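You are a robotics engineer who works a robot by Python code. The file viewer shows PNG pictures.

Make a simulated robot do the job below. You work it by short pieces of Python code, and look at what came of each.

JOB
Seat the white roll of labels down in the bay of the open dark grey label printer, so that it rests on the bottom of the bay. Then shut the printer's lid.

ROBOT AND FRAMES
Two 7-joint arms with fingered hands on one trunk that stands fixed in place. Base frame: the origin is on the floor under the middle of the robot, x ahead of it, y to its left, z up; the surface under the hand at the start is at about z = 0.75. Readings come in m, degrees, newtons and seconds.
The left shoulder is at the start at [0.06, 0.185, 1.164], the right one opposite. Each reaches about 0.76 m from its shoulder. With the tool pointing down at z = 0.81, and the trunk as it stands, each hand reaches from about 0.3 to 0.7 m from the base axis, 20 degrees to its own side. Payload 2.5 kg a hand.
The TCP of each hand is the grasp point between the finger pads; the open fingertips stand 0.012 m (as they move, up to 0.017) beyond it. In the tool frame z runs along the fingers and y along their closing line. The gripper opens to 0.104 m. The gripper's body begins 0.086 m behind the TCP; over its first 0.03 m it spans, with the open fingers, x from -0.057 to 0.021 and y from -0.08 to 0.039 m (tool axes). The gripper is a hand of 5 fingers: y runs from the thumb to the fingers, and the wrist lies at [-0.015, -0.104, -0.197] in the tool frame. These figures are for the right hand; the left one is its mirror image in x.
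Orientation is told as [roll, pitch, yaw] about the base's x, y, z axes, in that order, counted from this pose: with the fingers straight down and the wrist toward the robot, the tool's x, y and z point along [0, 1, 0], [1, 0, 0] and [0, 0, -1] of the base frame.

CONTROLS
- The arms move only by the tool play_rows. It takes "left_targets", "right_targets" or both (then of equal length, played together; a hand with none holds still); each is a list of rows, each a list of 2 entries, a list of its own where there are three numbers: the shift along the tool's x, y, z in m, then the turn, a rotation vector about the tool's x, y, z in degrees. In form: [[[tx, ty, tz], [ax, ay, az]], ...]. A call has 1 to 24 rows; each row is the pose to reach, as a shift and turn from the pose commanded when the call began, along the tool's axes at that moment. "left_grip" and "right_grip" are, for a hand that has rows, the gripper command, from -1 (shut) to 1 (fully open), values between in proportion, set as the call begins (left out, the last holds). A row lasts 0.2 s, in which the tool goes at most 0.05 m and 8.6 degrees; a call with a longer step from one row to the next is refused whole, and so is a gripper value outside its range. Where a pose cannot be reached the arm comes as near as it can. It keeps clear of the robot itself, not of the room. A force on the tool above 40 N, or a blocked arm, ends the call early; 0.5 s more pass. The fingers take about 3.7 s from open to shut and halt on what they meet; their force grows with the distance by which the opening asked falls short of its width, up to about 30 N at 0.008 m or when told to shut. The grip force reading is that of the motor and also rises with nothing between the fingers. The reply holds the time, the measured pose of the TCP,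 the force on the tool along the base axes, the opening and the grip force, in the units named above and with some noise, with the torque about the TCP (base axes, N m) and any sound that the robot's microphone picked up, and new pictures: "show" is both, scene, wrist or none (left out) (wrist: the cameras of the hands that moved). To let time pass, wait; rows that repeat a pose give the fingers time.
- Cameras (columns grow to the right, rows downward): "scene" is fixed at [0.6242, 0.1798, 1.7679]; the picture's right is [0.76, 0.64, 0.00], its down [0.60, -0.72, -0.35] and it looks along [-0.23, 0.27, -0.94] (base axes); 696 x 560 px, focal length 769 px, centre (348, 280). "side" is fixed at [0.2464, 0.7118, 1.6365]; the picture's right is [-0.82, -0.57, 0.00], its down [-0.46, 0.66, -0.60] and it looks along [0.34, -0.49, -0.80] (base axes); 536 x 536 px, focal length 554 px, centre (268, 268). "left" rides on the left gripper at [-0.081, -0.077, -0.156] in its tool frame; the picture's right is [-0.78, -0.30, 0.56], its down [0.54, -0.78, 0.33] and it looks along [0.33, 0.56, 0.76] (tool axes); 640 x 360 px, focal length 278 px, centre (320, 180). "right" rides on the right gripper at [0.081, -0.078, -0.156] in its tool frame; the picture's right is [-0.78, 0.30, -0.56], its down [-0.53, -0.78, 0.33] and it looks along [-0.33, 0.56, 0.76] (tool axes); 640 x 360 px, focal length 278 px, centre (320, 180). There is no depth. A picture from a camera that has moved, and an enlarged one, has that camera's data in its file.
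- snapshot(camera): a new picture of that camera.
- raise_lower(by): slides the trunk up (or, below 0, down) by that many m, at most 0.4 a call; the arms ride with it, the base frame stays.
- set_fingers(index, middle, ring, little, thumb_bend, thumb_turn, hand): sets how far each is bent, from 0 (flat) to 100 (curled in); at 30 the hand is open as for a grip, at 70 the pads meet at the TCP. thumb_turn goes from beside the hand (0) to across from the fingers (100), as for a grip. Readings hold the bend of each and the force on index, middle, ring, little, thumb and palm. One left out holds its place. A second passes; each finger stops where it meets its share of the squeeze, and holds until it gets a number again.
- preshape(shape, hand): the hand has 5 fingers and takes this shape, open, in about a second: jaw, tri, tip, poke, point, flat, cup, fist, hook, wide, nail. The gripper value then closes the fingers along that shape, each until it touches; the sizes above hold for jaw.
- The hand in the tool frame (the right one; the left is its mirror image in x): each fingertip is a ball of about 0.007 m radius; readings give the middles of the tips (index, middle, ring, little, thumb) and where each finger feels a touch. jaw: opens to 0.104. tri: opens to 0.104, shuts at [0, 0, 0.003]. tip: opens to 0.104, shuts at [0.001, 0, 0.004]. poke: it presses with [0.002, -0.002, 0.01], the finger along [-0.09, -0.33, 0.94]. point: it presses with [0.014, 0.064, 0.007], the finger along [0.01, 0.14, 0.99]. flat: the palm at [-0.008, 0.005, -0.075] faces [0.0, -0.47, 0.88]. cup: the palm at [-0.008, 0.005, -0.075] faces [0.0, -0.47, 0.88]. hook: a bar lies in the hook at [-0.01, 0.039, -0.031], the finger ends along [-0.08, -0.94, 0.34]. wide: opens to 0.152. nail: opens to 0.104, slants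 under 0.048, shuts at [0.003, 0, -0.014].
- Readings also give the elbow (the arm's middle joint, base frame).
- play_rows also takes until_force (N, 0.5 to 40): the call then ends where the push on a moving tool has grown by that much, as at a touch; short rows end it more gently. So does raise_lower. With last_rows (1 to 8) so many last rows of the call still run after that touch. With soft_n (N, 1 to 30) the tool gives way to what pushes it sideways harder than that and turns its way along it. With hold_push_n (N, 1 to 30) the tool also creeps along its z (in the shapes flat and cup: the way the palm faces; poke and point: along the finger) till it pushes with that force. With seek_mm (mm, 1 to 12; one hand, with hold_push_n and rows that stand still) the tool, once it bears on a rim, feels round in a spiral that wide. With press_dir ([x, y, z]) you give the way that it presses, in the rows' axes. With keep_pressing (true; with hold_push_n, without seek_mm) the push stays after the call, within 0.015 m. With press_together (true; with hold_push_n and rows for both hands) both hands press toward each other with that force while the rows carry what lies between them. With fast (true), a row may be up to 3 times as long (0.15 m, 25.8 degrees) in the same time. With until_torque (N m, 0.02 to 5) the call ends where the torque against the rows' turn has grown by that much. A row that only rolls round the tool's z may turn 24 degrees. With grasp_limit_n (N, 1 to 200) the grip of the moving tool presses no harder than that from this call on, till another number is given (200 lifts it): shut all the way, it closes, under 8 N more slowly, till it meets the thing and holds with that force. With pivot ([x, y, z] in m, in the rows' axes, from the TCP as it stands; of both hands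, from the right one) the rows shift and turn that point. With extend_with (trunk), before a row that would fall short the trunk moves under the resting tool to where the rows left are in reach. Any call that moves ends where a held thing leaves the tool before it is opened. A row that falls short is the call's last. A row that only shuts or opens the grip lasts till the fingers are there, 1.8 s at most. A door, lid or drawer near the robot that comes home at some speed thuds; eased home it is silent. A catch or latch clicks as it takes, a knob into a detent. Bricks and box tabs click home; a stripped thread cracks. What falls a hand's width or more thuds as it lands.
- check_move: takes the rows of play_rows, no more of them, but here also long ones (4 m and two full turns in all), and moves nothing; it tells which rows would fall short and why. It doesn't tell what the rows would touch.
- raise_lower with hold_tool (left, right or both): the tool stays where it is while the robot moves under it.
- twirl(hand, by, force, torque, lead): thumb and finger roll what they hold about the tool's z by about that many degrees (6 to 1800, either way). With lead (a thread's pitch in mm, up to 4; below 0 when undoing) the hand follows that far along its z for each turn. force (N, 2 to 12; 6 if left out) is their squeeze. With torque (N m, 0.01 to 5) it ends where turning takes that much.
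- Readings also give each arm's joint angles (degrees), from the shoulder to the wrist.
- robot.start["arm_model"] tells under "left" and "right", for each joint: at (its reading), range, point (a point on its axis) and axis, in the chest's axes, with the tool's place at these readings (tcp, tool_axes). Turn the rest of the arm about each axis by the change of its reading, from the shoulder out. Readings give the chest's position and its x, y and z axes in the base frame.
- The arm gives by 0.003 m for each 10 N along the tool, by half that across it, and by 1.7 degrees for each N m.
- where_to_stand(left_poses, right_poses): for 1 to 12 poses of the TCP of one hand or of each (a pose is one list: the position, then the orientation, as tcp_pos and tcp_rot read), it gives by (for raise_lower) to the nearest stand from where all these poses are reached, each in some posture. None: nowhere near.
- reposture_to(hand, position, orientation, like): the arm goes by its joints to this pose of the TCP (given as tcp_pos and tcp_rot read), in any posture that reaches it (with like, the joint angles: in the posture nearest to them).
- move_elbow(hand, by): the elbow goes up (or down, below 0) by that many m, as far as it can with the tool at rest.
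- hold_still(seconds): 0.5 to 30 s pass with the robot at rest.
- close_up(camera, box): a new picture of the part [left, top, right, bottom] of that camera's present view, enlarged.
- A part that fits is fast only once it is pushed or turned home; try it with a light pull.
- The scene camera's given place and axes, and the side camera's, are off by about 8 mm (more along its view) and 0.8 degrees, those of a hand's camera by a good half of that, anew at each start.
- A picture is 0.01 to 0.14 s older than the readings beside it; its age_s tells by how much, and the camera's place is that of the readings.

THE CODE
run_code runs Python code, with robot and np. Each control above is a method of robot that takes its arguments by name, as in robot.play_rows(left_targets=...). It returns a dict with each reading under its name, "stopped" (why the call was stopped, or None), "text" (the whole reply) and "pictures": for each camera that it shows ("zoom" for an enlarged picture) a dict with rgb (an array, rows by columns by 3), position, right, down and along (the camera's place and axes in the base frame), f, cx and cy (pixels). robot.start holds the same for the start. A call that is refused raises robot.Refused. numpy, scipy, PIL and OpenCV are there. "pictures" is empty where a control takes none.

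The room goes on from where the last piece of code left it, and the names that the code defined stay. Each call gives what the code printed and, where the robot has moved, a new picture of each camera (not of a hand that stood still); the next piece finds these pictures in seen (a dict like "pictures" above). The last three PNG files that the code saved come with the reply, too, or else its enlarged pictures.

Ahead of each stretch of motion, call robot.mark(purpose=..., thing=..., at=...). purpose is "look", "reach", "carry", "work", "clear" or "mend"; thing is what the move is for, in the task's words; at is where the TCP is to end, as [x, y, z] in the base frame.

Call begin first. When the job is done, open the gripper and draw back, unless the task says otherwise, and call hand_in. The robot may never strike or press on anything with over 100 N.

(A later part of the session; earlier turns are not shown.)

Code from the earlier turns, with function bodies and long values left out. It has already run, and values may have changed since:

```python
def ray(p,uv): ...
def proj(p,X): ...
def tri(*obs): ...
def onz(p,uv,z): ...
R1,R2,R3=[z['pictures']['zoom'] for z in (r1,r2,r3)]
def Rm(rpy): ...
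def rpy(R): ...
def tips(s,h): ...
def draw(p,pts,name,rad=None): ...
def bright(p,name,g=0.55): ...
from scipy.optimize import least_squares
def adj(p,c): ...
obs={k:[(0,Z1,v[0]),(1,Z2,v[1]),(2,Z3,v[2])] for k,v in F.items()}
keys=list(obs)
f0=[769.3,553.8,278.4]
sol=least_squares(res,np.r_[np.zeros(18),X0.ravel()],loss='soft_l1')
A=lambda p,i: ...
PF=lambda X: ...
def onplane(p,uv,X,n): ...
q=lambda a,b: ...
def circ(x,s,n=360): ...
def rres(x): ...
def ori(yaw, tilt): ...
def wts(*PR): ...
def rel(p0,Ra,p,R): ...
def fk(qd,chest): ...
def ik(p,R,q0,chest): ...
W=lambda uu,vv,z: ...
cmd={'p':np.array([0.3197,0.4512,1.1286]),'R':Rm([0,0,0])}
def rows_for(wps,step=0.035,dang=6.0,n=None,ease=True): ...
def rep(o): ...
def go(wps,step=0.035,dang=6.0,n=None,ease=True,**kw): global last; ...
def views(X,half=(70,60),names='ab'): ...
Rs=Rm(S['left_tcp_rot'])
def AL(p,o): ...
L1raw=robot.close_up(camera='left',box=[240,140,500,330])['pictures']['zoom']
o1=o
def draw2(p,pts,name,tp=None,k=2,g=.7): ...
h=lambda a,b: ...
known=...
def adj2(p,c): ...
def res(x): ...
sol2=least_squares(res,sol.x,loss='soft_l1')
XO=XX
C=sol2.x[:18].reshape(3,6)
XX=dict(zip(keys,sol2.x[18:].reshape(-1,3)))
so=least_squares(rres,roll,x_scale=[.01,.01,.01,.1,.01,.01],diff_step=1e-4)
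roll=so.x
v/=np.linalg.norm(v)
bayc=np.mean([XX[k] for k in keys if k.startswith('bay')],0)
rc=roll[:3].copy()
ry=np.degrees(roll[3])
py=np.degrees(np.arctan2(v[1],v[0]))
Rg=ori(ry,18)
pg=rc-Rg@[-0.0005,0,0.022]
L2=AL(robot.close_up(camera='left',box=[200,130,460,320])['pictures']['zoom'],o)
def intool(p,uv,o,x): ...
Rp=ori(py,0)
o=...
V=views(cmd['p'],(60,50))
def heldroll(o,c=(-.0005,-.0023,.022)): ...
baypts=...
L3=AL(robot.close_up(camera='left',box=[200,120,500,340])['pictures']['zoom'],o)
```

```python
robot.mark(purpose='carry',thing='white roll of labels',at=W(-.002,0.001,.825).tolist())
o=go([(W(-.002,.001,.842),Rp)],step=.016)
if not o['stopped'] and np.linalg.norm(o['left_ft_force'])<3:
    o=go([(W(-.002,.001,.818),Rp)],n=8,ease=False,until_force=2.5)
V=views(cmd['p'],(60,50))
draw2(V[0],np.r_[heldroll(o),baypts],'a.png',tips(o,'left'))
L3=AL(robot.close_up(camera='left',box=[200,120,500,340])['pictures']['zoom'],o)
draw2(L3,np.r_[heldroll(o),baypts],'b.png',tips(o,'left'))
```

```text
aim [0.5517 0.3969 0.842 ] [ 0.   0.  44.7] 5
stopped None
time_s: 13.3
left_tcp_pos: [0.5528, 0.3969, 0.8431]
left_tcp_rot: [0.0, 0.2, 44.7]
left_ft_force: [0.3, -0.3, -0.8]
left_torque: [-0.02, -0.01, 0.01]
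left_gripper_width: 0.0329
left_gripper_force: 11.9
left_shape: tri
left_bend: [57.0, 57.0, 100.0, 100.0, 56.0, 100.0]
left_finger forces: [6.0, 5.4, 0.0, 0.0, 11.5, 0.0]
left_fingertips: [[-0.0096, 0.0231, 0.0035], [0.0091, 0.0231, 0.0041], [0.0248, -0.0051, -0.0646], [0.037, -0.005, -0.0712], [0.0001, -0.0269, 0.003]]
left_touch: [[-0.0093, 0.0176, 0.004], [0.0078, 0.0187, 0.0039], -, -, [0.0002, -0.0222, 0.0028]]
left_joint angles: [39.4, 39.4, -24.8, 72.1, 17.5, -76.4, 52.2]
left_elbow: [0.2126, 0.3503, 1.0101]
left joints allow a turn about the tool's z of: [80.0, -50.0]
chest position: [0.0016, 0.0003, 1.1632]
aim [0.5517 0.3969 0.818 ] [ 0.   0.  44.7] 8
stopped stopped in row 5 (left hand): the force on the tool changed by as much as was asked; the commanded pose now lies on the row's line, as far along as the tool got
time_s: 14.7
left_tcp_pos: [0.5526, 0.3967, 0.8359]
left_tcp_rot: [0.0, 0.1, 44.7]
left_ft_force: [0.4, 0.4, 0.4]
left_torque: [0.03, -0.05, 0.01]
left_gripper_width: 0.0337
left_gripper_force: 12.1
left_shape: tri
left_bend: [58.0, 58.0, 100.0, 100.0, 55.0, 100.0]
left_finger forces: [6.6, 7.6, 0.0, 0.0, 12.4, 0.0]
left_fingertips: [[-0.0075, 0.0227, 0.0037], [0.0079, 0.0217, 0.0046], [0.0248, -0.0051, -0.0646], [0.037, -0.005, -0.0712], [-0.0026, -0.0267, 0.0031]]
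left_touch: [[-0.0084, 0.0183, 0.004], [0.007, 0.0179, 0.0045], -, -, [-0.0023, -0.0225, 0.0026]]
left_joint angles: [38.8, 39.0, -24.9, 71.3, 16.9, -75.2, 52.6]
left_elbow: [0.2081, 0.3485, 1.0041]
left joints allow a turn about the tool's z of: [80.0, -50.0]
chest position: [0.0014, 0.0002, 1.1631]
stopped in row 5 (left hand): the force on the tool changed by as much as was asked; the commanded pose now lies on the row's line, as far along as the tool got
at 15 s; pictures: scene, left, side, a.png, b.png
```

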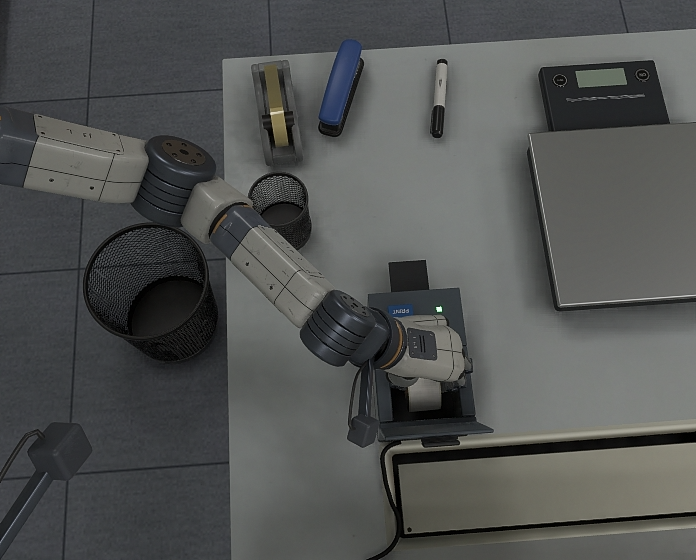

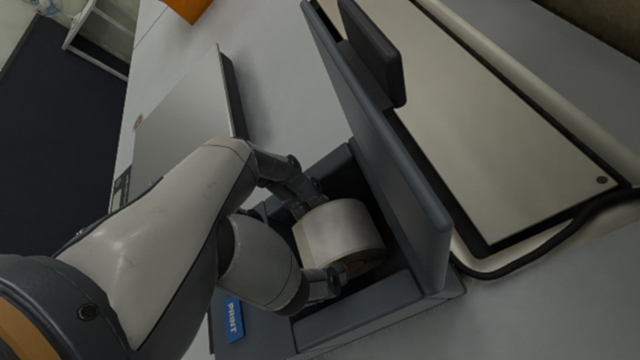

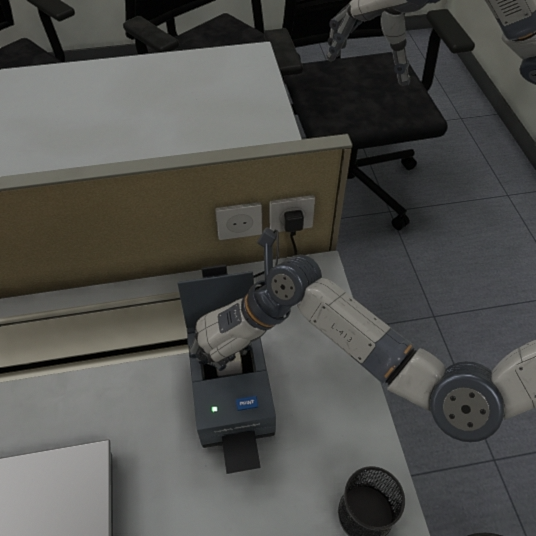

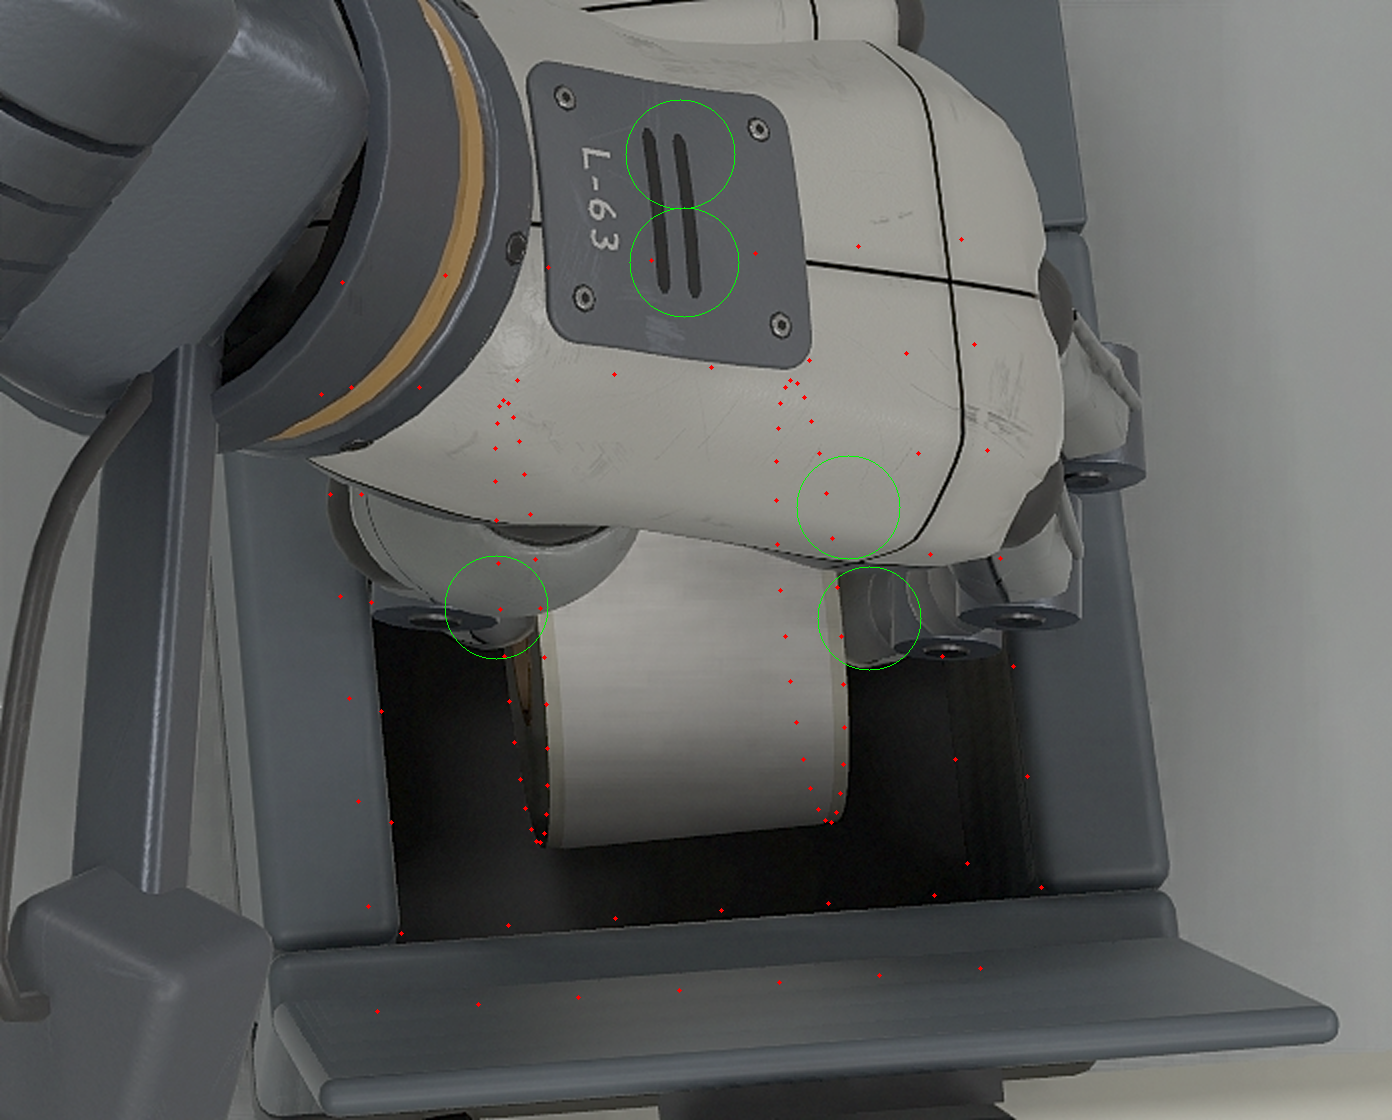

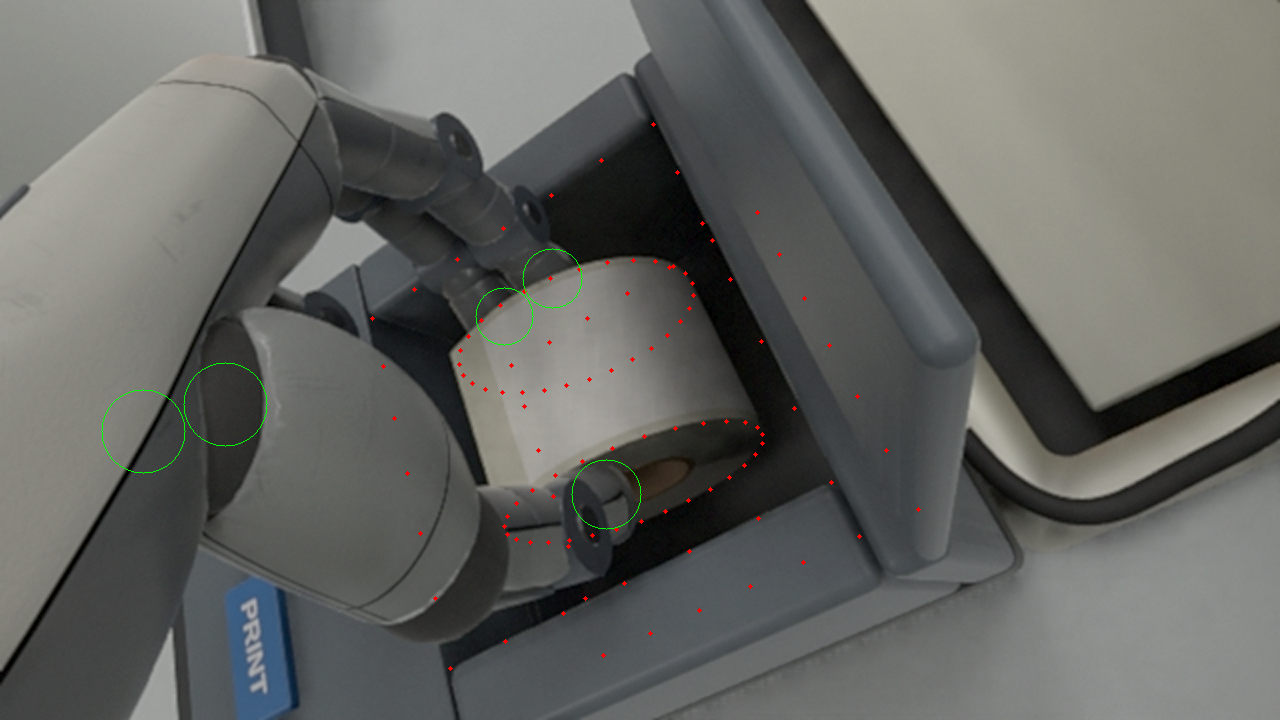

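```python
s=robot.close_up(camera='side',box=[180,310,270,400]);print(s['text'],list(s.keys()))
p=A(s['pictures']['zoom'],1)
draw2(p,np.r_[heldroll(o),baypts],'a.png',None,g=.5)
p=AL(robot.close_up(camera='left',box=[250,170,430,310])['pictures']['zoom'],o)
draw2(p,[],'b.png',None,g=.45)
p=A(robot.close_up(camera='scene',box=[375,345,485,430])['pictures']['zoom'],0)
draw2(p,[],'c.png',None,g=.45)
```

```text
5.96 times; it has an f, cx and cy of its own ['stopped', 'text', '5.96 times; it has an f, cx and cy of its own', 'pictures']
at 15 s; pictures: a.png, b.png, c.png
```

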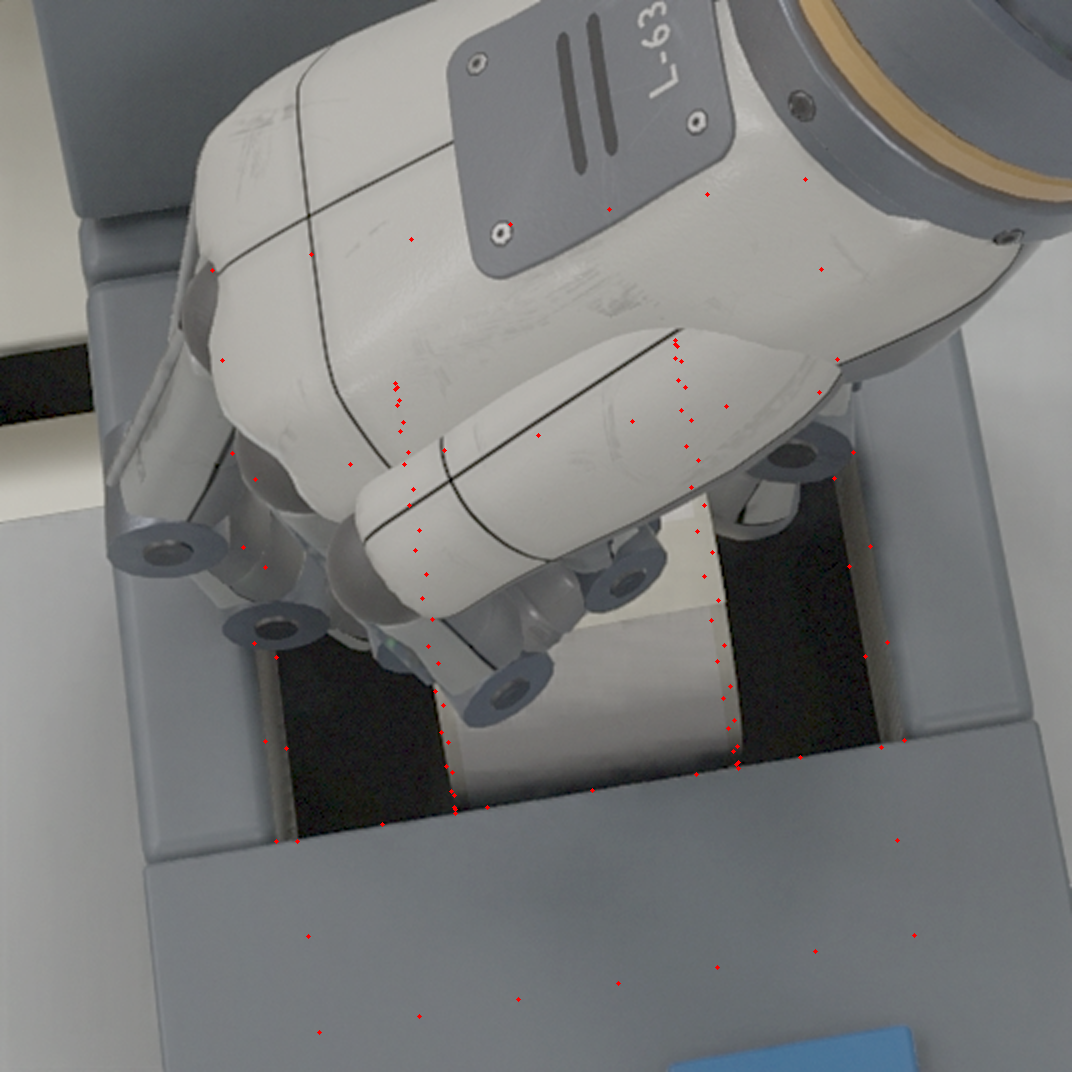

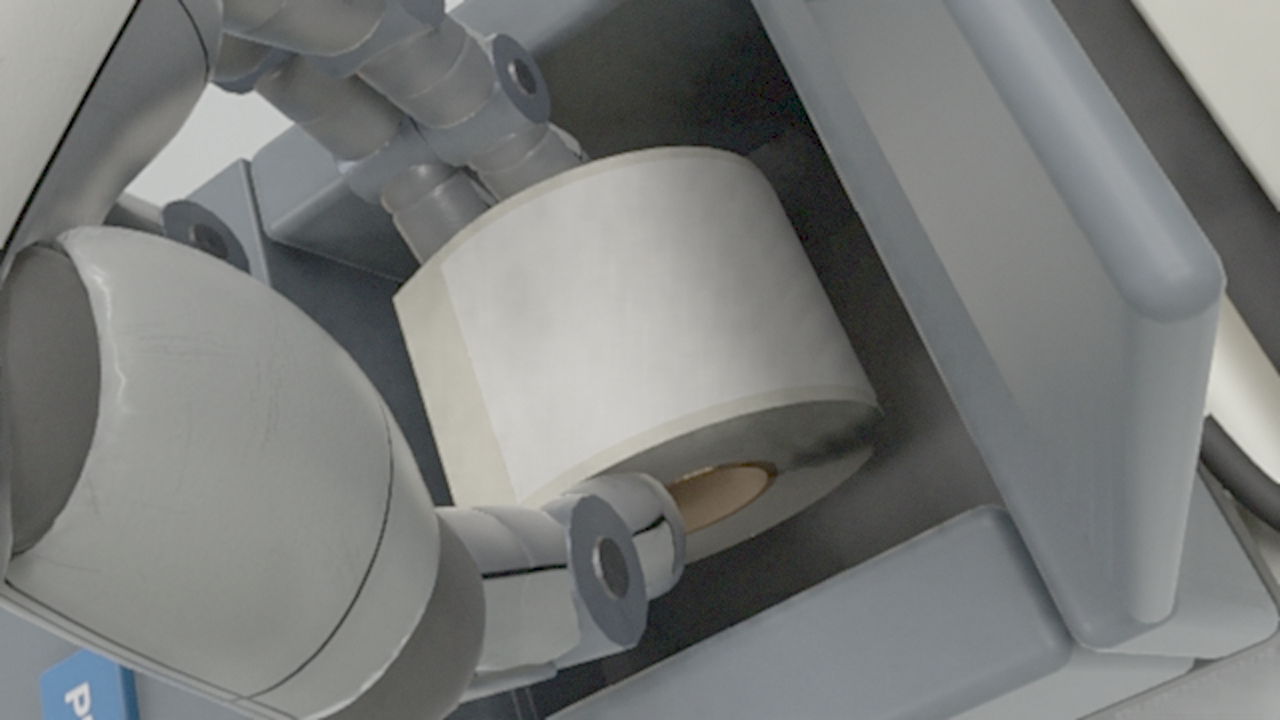

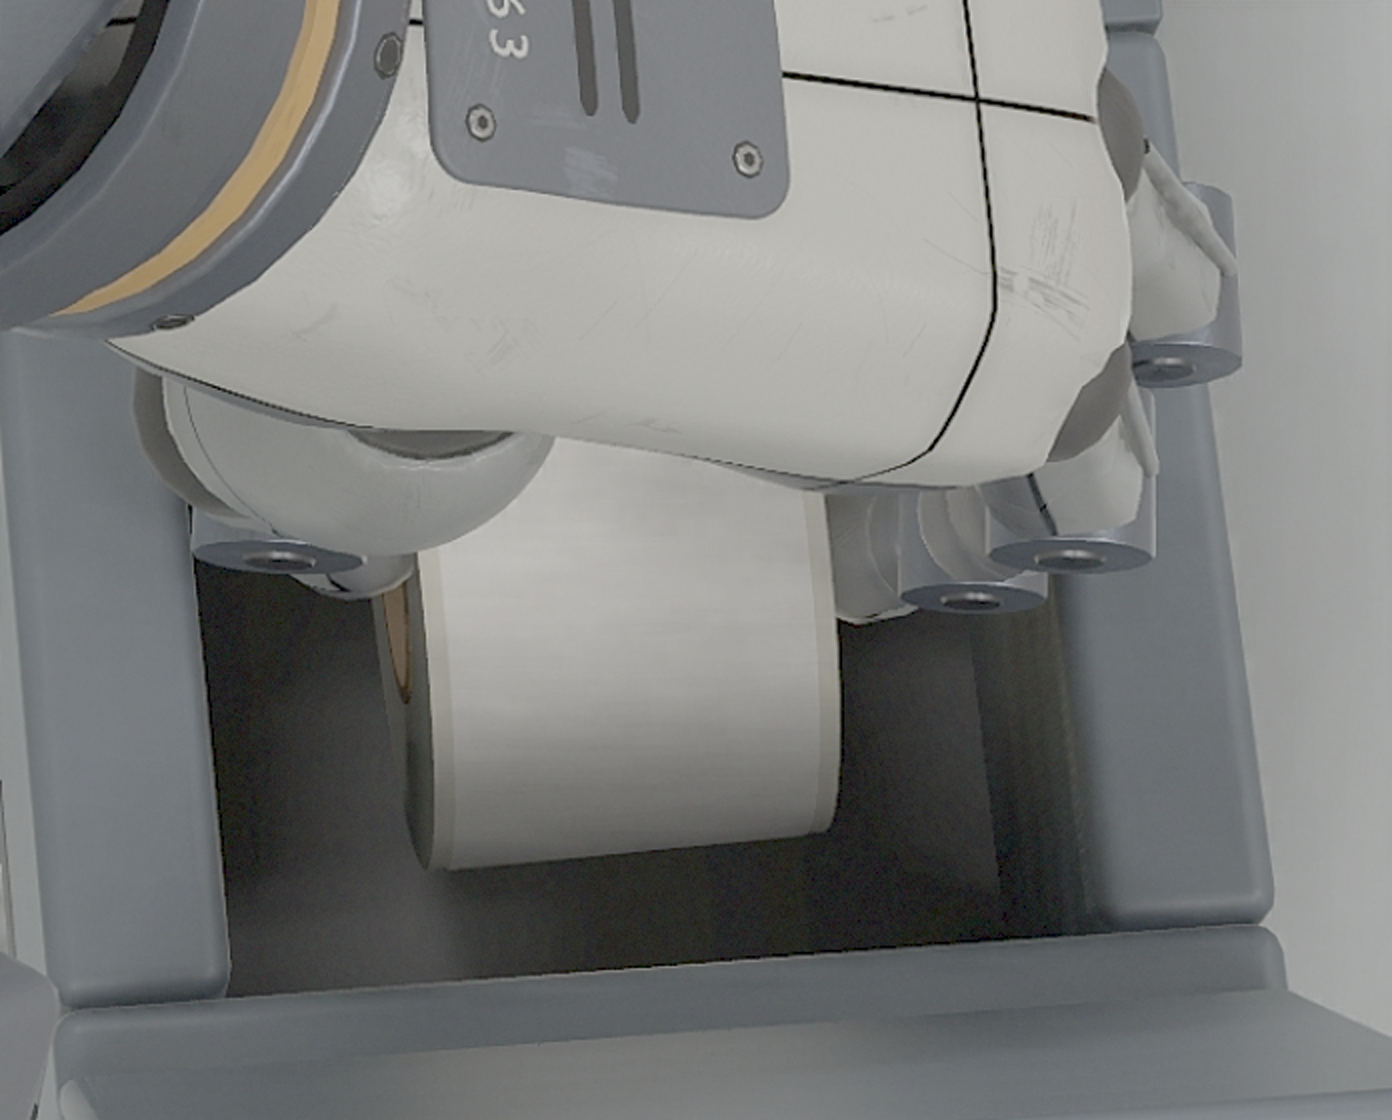

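```python
robot.mark(purpose='carry',thing='white roll of labels',at=W(-.002,0.001,.825).tolist())
o=go([(np.r_[cmd['p'][:2],.819],cmd['R'])],n=8,ease=False,until_force=4)
V=views(cmd['p'],(60,50))
draw2(V[0],np.r_[heldroll(o),baypts],'a.png',tips(o,'left'))
L3=AL(robot.close_up(camera='left',box=[200,120,500,340])['pictures']['zoom'],o)
draw2(L3,np.r_[heldroll(o),baypts],'b.png',tips(o,'left'))
```

```text
aim [0.5526 0.3967 0.819 ] [-0.   0.1 44.7] 8
stopped stopped in row 3 (left hand): the force on the tool changed by as much as was asked; the commanded pose now lies on the row's line, as far along as the tool got
time_s: 15.9
left_tcp_pos: [0.5523, 0.397, 0.8357]
left_tcp_rot: [0.0, -0.4, 44.6]
left_ft_force: [0.4, -1.0, 1.6]
left_torque: [0.06, -0.03, 0.02]
left_gripper_width: 0.0332
left_gripper_force: 11.6
left_shape: tri
left_bend: [58.0, 58.0, 100.0, 100.0, 56.0, 100.0]
left_finger forces: [6.5, 7.9, 0.0, 0.0, 12.3, 0.0]
left_fingertips: [[-0.0075, 0.0227, 0.0037], [0.0093, 0.0228, 0.0042], [0.0248, -0.0051, -0.0646], [0.037, -0.005, -0.0712], [-0.002, -0.0272, 0.0029]]
left_touch: [[-0.0082, 0.0183, 0.0033], [0.0092, 0.0175, 0.0039], -, -, [-0.001, -0.0213, 0.0025]]
left_joint angles: [38.3, 39.1, -24.8, 71.8, 16.6, -74.9, 52.8]
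left_elbow: [0.2064, 0.3502, 1.0071]
left joints allow a turn about the tool's z of: [80.0, -50.0]
chest position: [0.0014, 0.0002, 1.1631]
stopped in row 3 (left hand): the force on the tool changed by as much as was asked; the commanded pose now lies on the row's line, as far along as the tool got
at 16 s; pictures: scene, side, a.png, b.png
```

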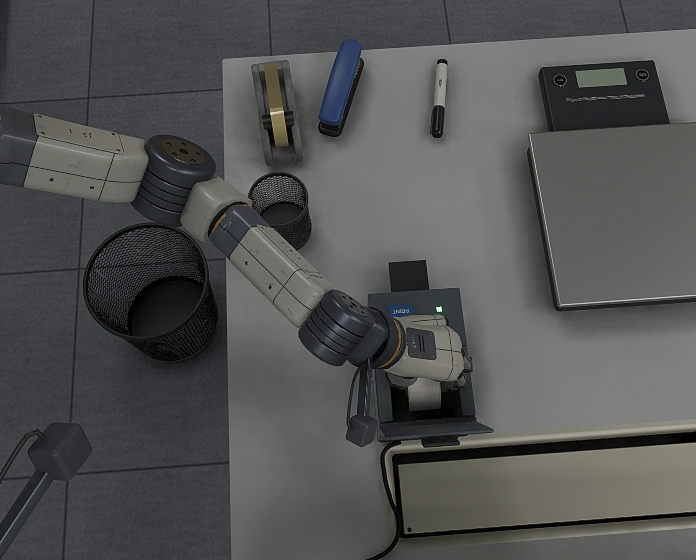

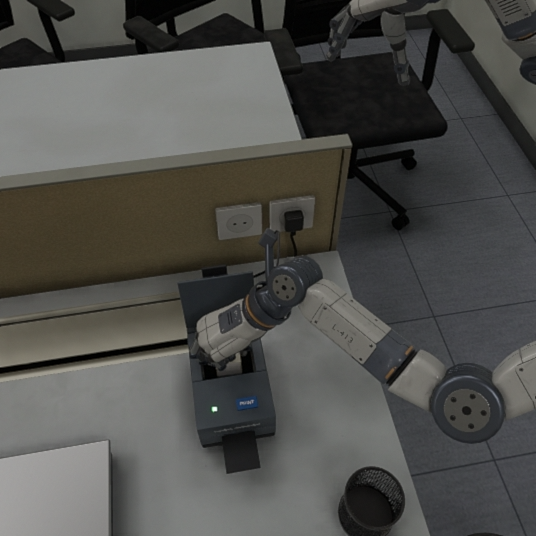

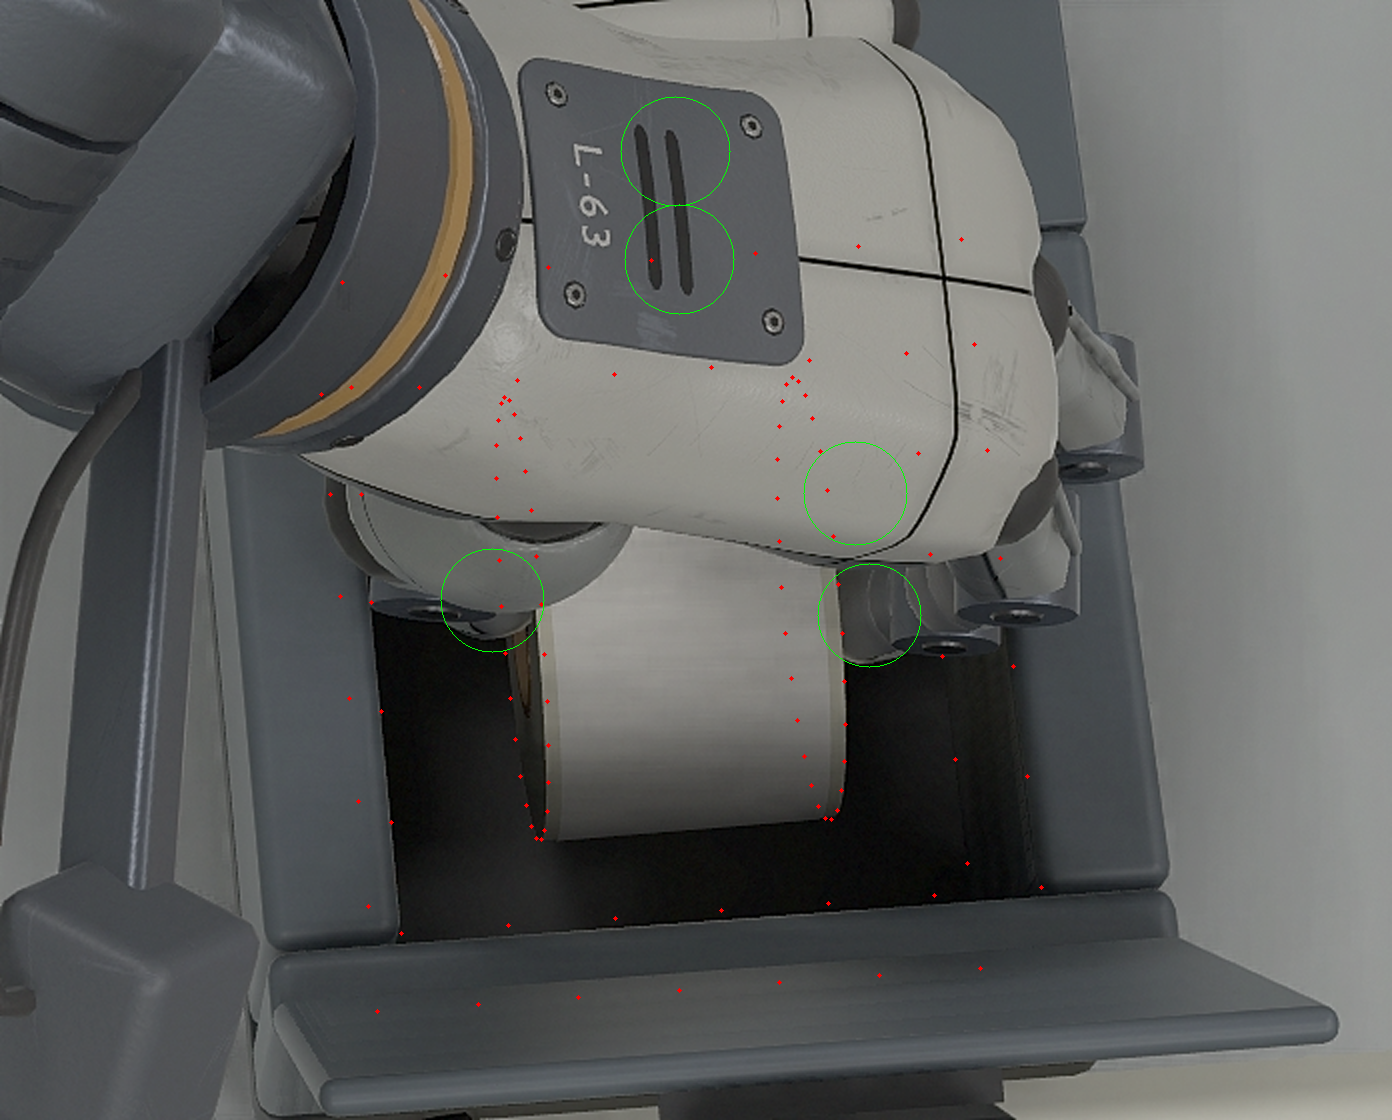

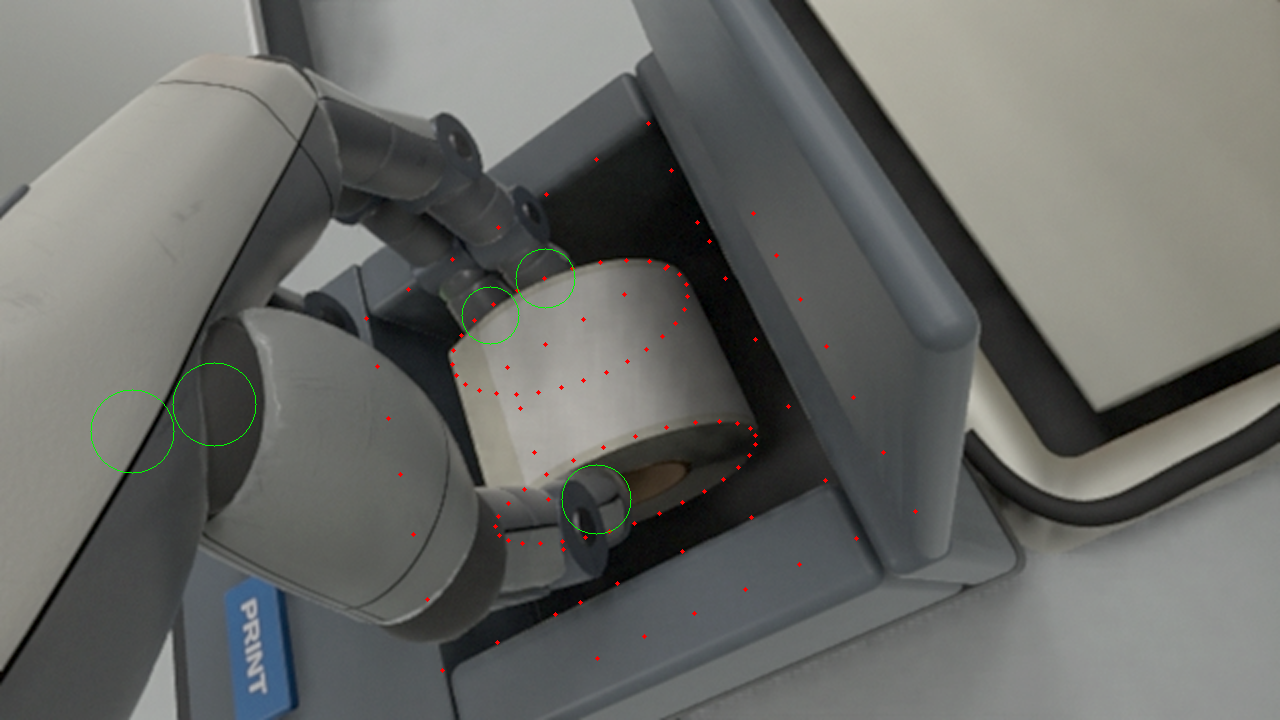

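```python
Ks=A(robot.close_up(camera='side',box=[180,310,270,400])['pictures']['zoom'],1)
Kl=AL(robot.close_up(camera='left',box=[255,170,375,310])['pictures']['zoom'],o)
Kc=A(robot.close_up(camera='scene',box=[375,335,485,420])['pictures']['zoom'],0)
draw2(Ks,baypts,'a.png',None,g=.55);draw2(Kl,[],'b.png',None,k=3,g=.5);draw2(Kc,[],'c.png',None,g=.55)
print(PF(cmd['p']))
```

```text
[-0.0015981   0.00149971  0.8357    ]
at 16 s; pictures: a.png, b.png, c.png
```

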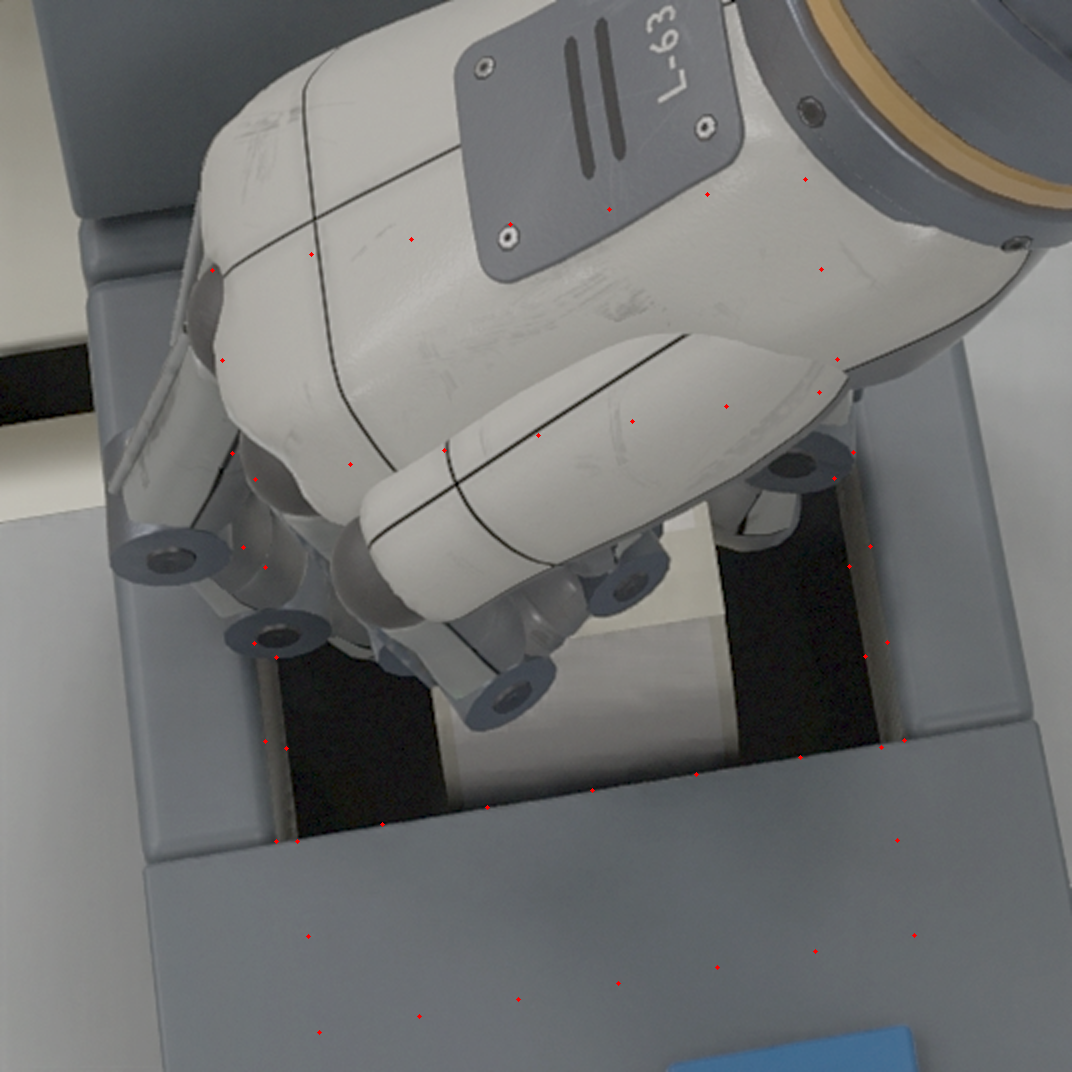

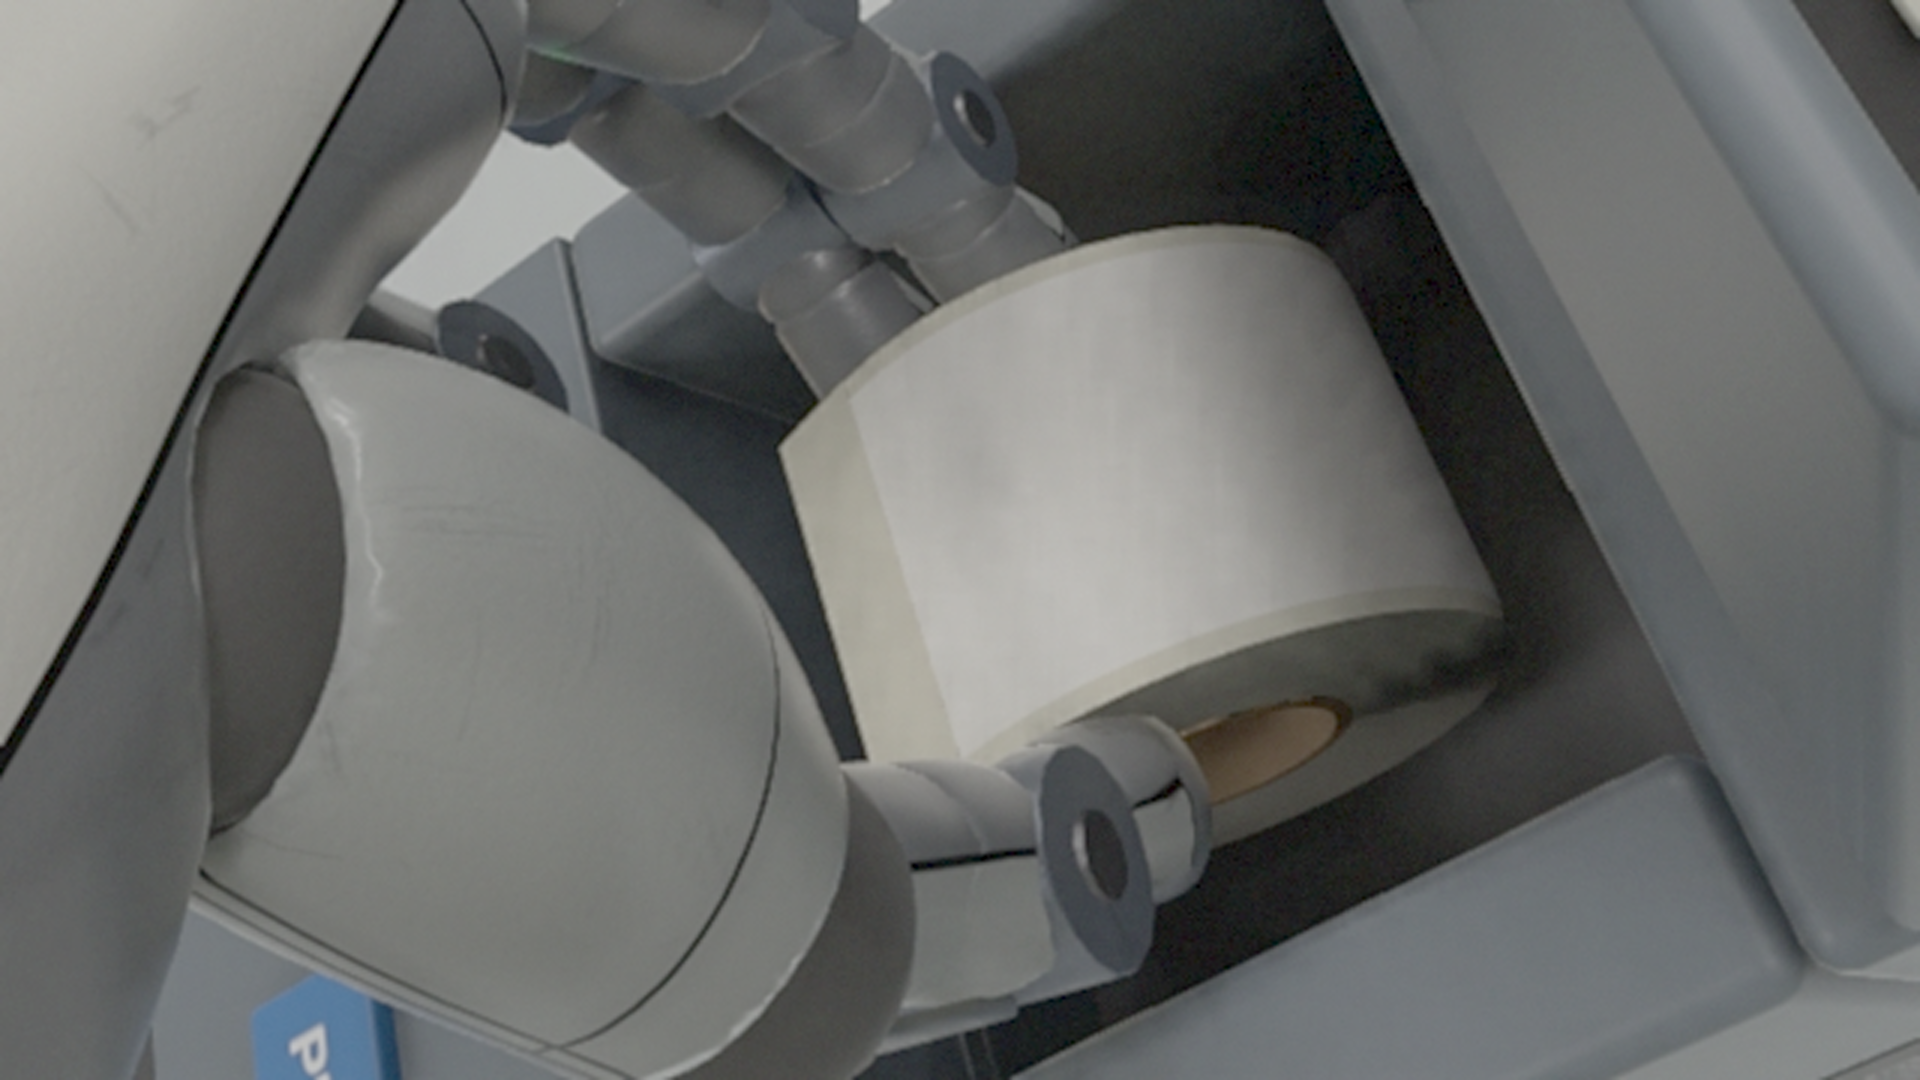

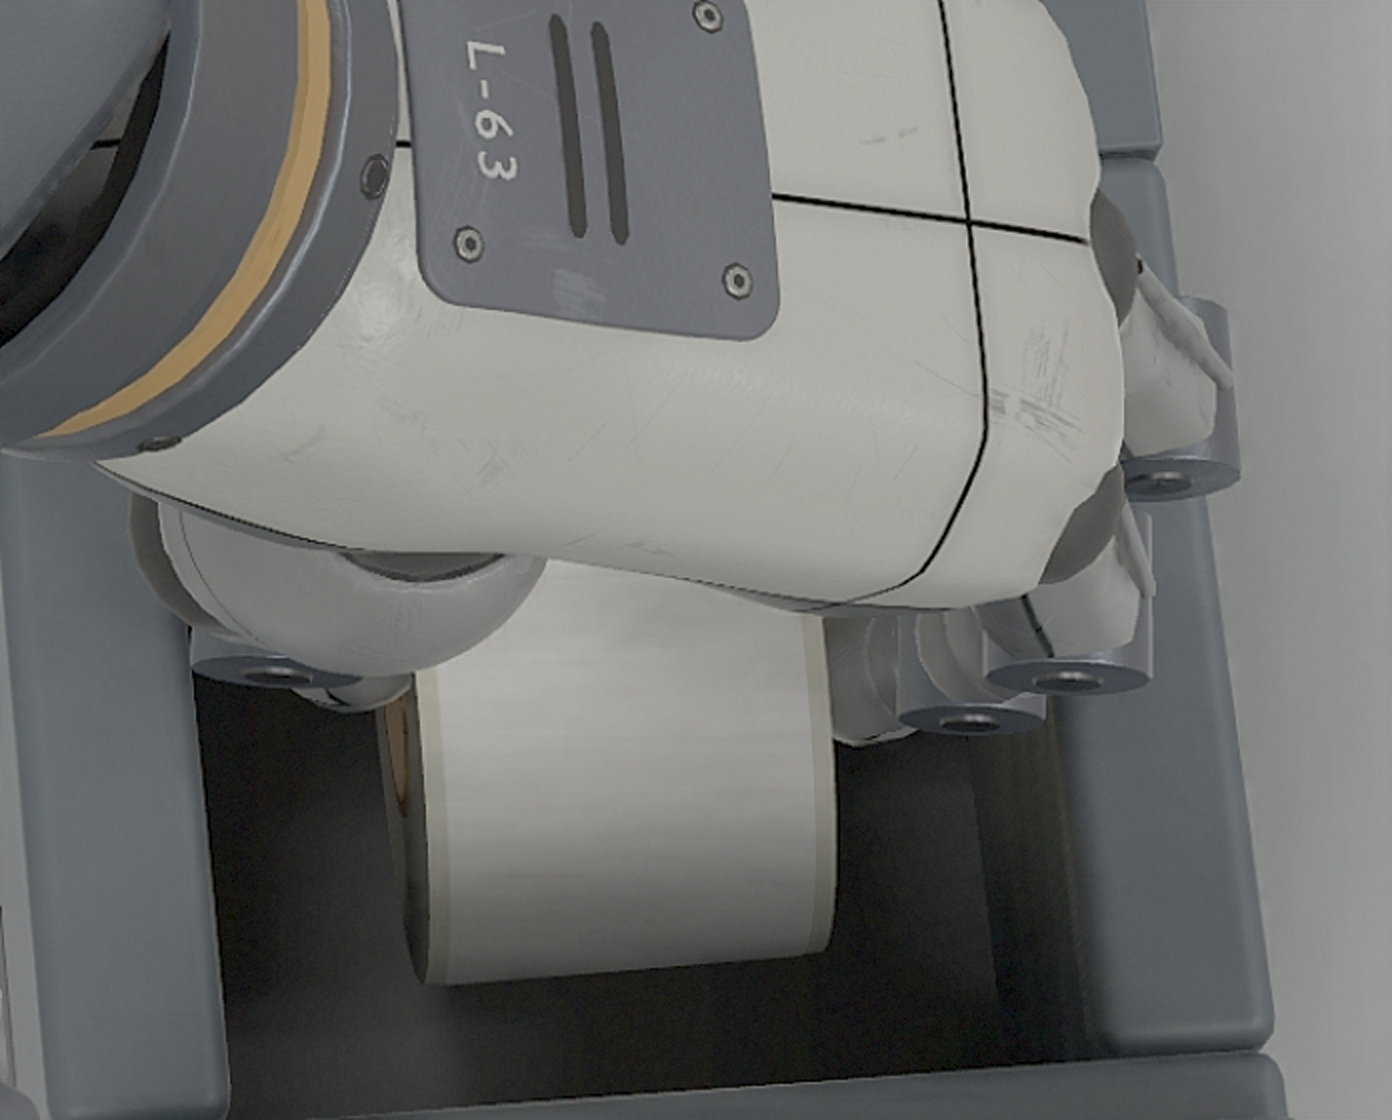

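```python
t3=lambda a,b:(a/3,b/3)
print('thumbIP',PF(tri((Kc,h(277,673)),(Kl,t3(1097,857)))[0]).round(4),'indexDIP',PF(tri((Kc,h(972,720)),(Kl,t3(973,119)))[0]).round(4))
for n,uv,x in[('midDIP',(278,634),.0175),('midPIP',(170,557),.0185),('thumbIP',(795,463),.0075),('litPIP',(512,693),.045)]:
    for dx in(-.001,.001):
        R=Rm(o['left_tcp_rot']);X=onplane(Ks,h(*uv),cmd['p']+R[:,0]*(x+dx),R[:,0]);print(n,PF(X).round(4))
print('mm per px',((X-Ks['position'])@Ks['along'])/Ks['f']/2*1000)
print([PF(t).round(4) for t in tips(o,'left')])
print('walls',PF(onz(Ks,h(258,660),.833)),PF(onz(Ks,h(862,480),.833)),PF(onz(Kc,h(203,800),.833)))
```

```text
thumbIP [ 0.0053 -0.0349  0.8507] indexDIP [0.0137 0.0321 0.845 ]
midDIP [-0.018   0.0383  0.843 ]
midDIP [-0.02    0.0381  0.8468]
midPIP [-0.019   0.0497  0.8705]
midPIP [-0.021   0.0495  0.8741]
thumbIP [-0.0082 -0.0332  0.8496]
thumbIP [-0.0102 -0.033   0.8533]
litPIP [-0.0456  0.0084  0.8696]
litPIP [-0.0476  0.0084  0.8736]
mm per px 0.12750306536527178
[array([0.006 , 0.0242, 0.8322]), array([-0.0108,  0.0243,  0.8317]), array([-0.0264, -0.004 ,  0.9003]), array([-0.0386, -0.0039,  0.9069]), array([ 3.000e-04, -2.570e-02,  8.326e-01])]
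walls [-0.01613831  0.0417502   0.833     ] [-0.00335016 -0.0426131   0.833     ] [ 0.01337719 -0.04204235  0.833     ]
at 16 s; pictures: none, as the robot has not moved
```

```python
robot.mark(purpose='carry',thing='white roll of labels',at=W(-.002,-.0035,.825).tolist())
o=go([(W(-.0016,-.0015,.834),Rp),(W(-.0016,-.003,.829),Rp),(W(-.0016,-.0035,.823),Rp)],n=8,ease=False,until_force=4)
print(PF(cmd['p']))
Ks=A(robot.close_up(camera='side',box=[180,310,270,400])['pictures']['zoom'],1)
draw2(Ks,baypts,'a.png',None,g=.55)
L3=AL(robot.close_up(camera='left',box=[200,120,500,340])['pictures']['zoom'],o)
draw2(L3,np.r_[heldroll(o),baypts],'b.png',tips(o,'left'))
```

```text
aim [0.5487 0.3935 0.823 ] [ 0.   0.  44.7] 8
stopped stopped in row 8 (left hand): the force on the tool changed by as much as was asked; the commanded pose now lies on the row's line, as far along as the tool got
time_s: 17.9
left_tcp_pos: [0.5487, 0.3943, 0.8287]
left_tcp_rot: [0.1, 0.5, 45.2]
left_ft_force: [-1.6, -0.6, 0.6]
left_torque: [0.02, -0.04, 0.09]
left_gripper_width: 0.032
left_gripper_force: 12.5
left_shape: tri
left_bend: [58.0, 58.0, 100.0, 100.0, 56.0, 100.0]
left_finger forces: [6.1, 10.9, 0.0, 0.0, 16.0, 0.1]
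left_fingertips: [[-0.0088, 0.0231, 0.0041], [0.0079, 0.0232, 0.0055], [0.0248, -0.0051, -0.0646], [0.037, -0.005, -0.0712], [-0.0002, -0.028, 0.0035]]
left_touch: [[-0.0093, 0.0181, 0.0042], [0.0076, 0.0182, 0.0052], -, -, [0.0002, -0.0232, 0.0011]]
left_joint angles: [37.7, 38.7, -24.7, 71.8, 16.3, -75.4, 53.6]
left_elbow: [0.2082, 0.3468, 1.0039]
left joints allow a turn about the tool's z of: [80.0, -50.0]
chest position: [0.0014, 0.0002, 1.1631]
stopped in row 8 (left hand): the force on the tool changed by as much as was asked; the commanded pose now lies on the row's line, as far along as the tool got
[-0.00221295 -0.00295809  0.8287    ]
at 18 s; pictures: scene, left, side, a.png, b.png
```

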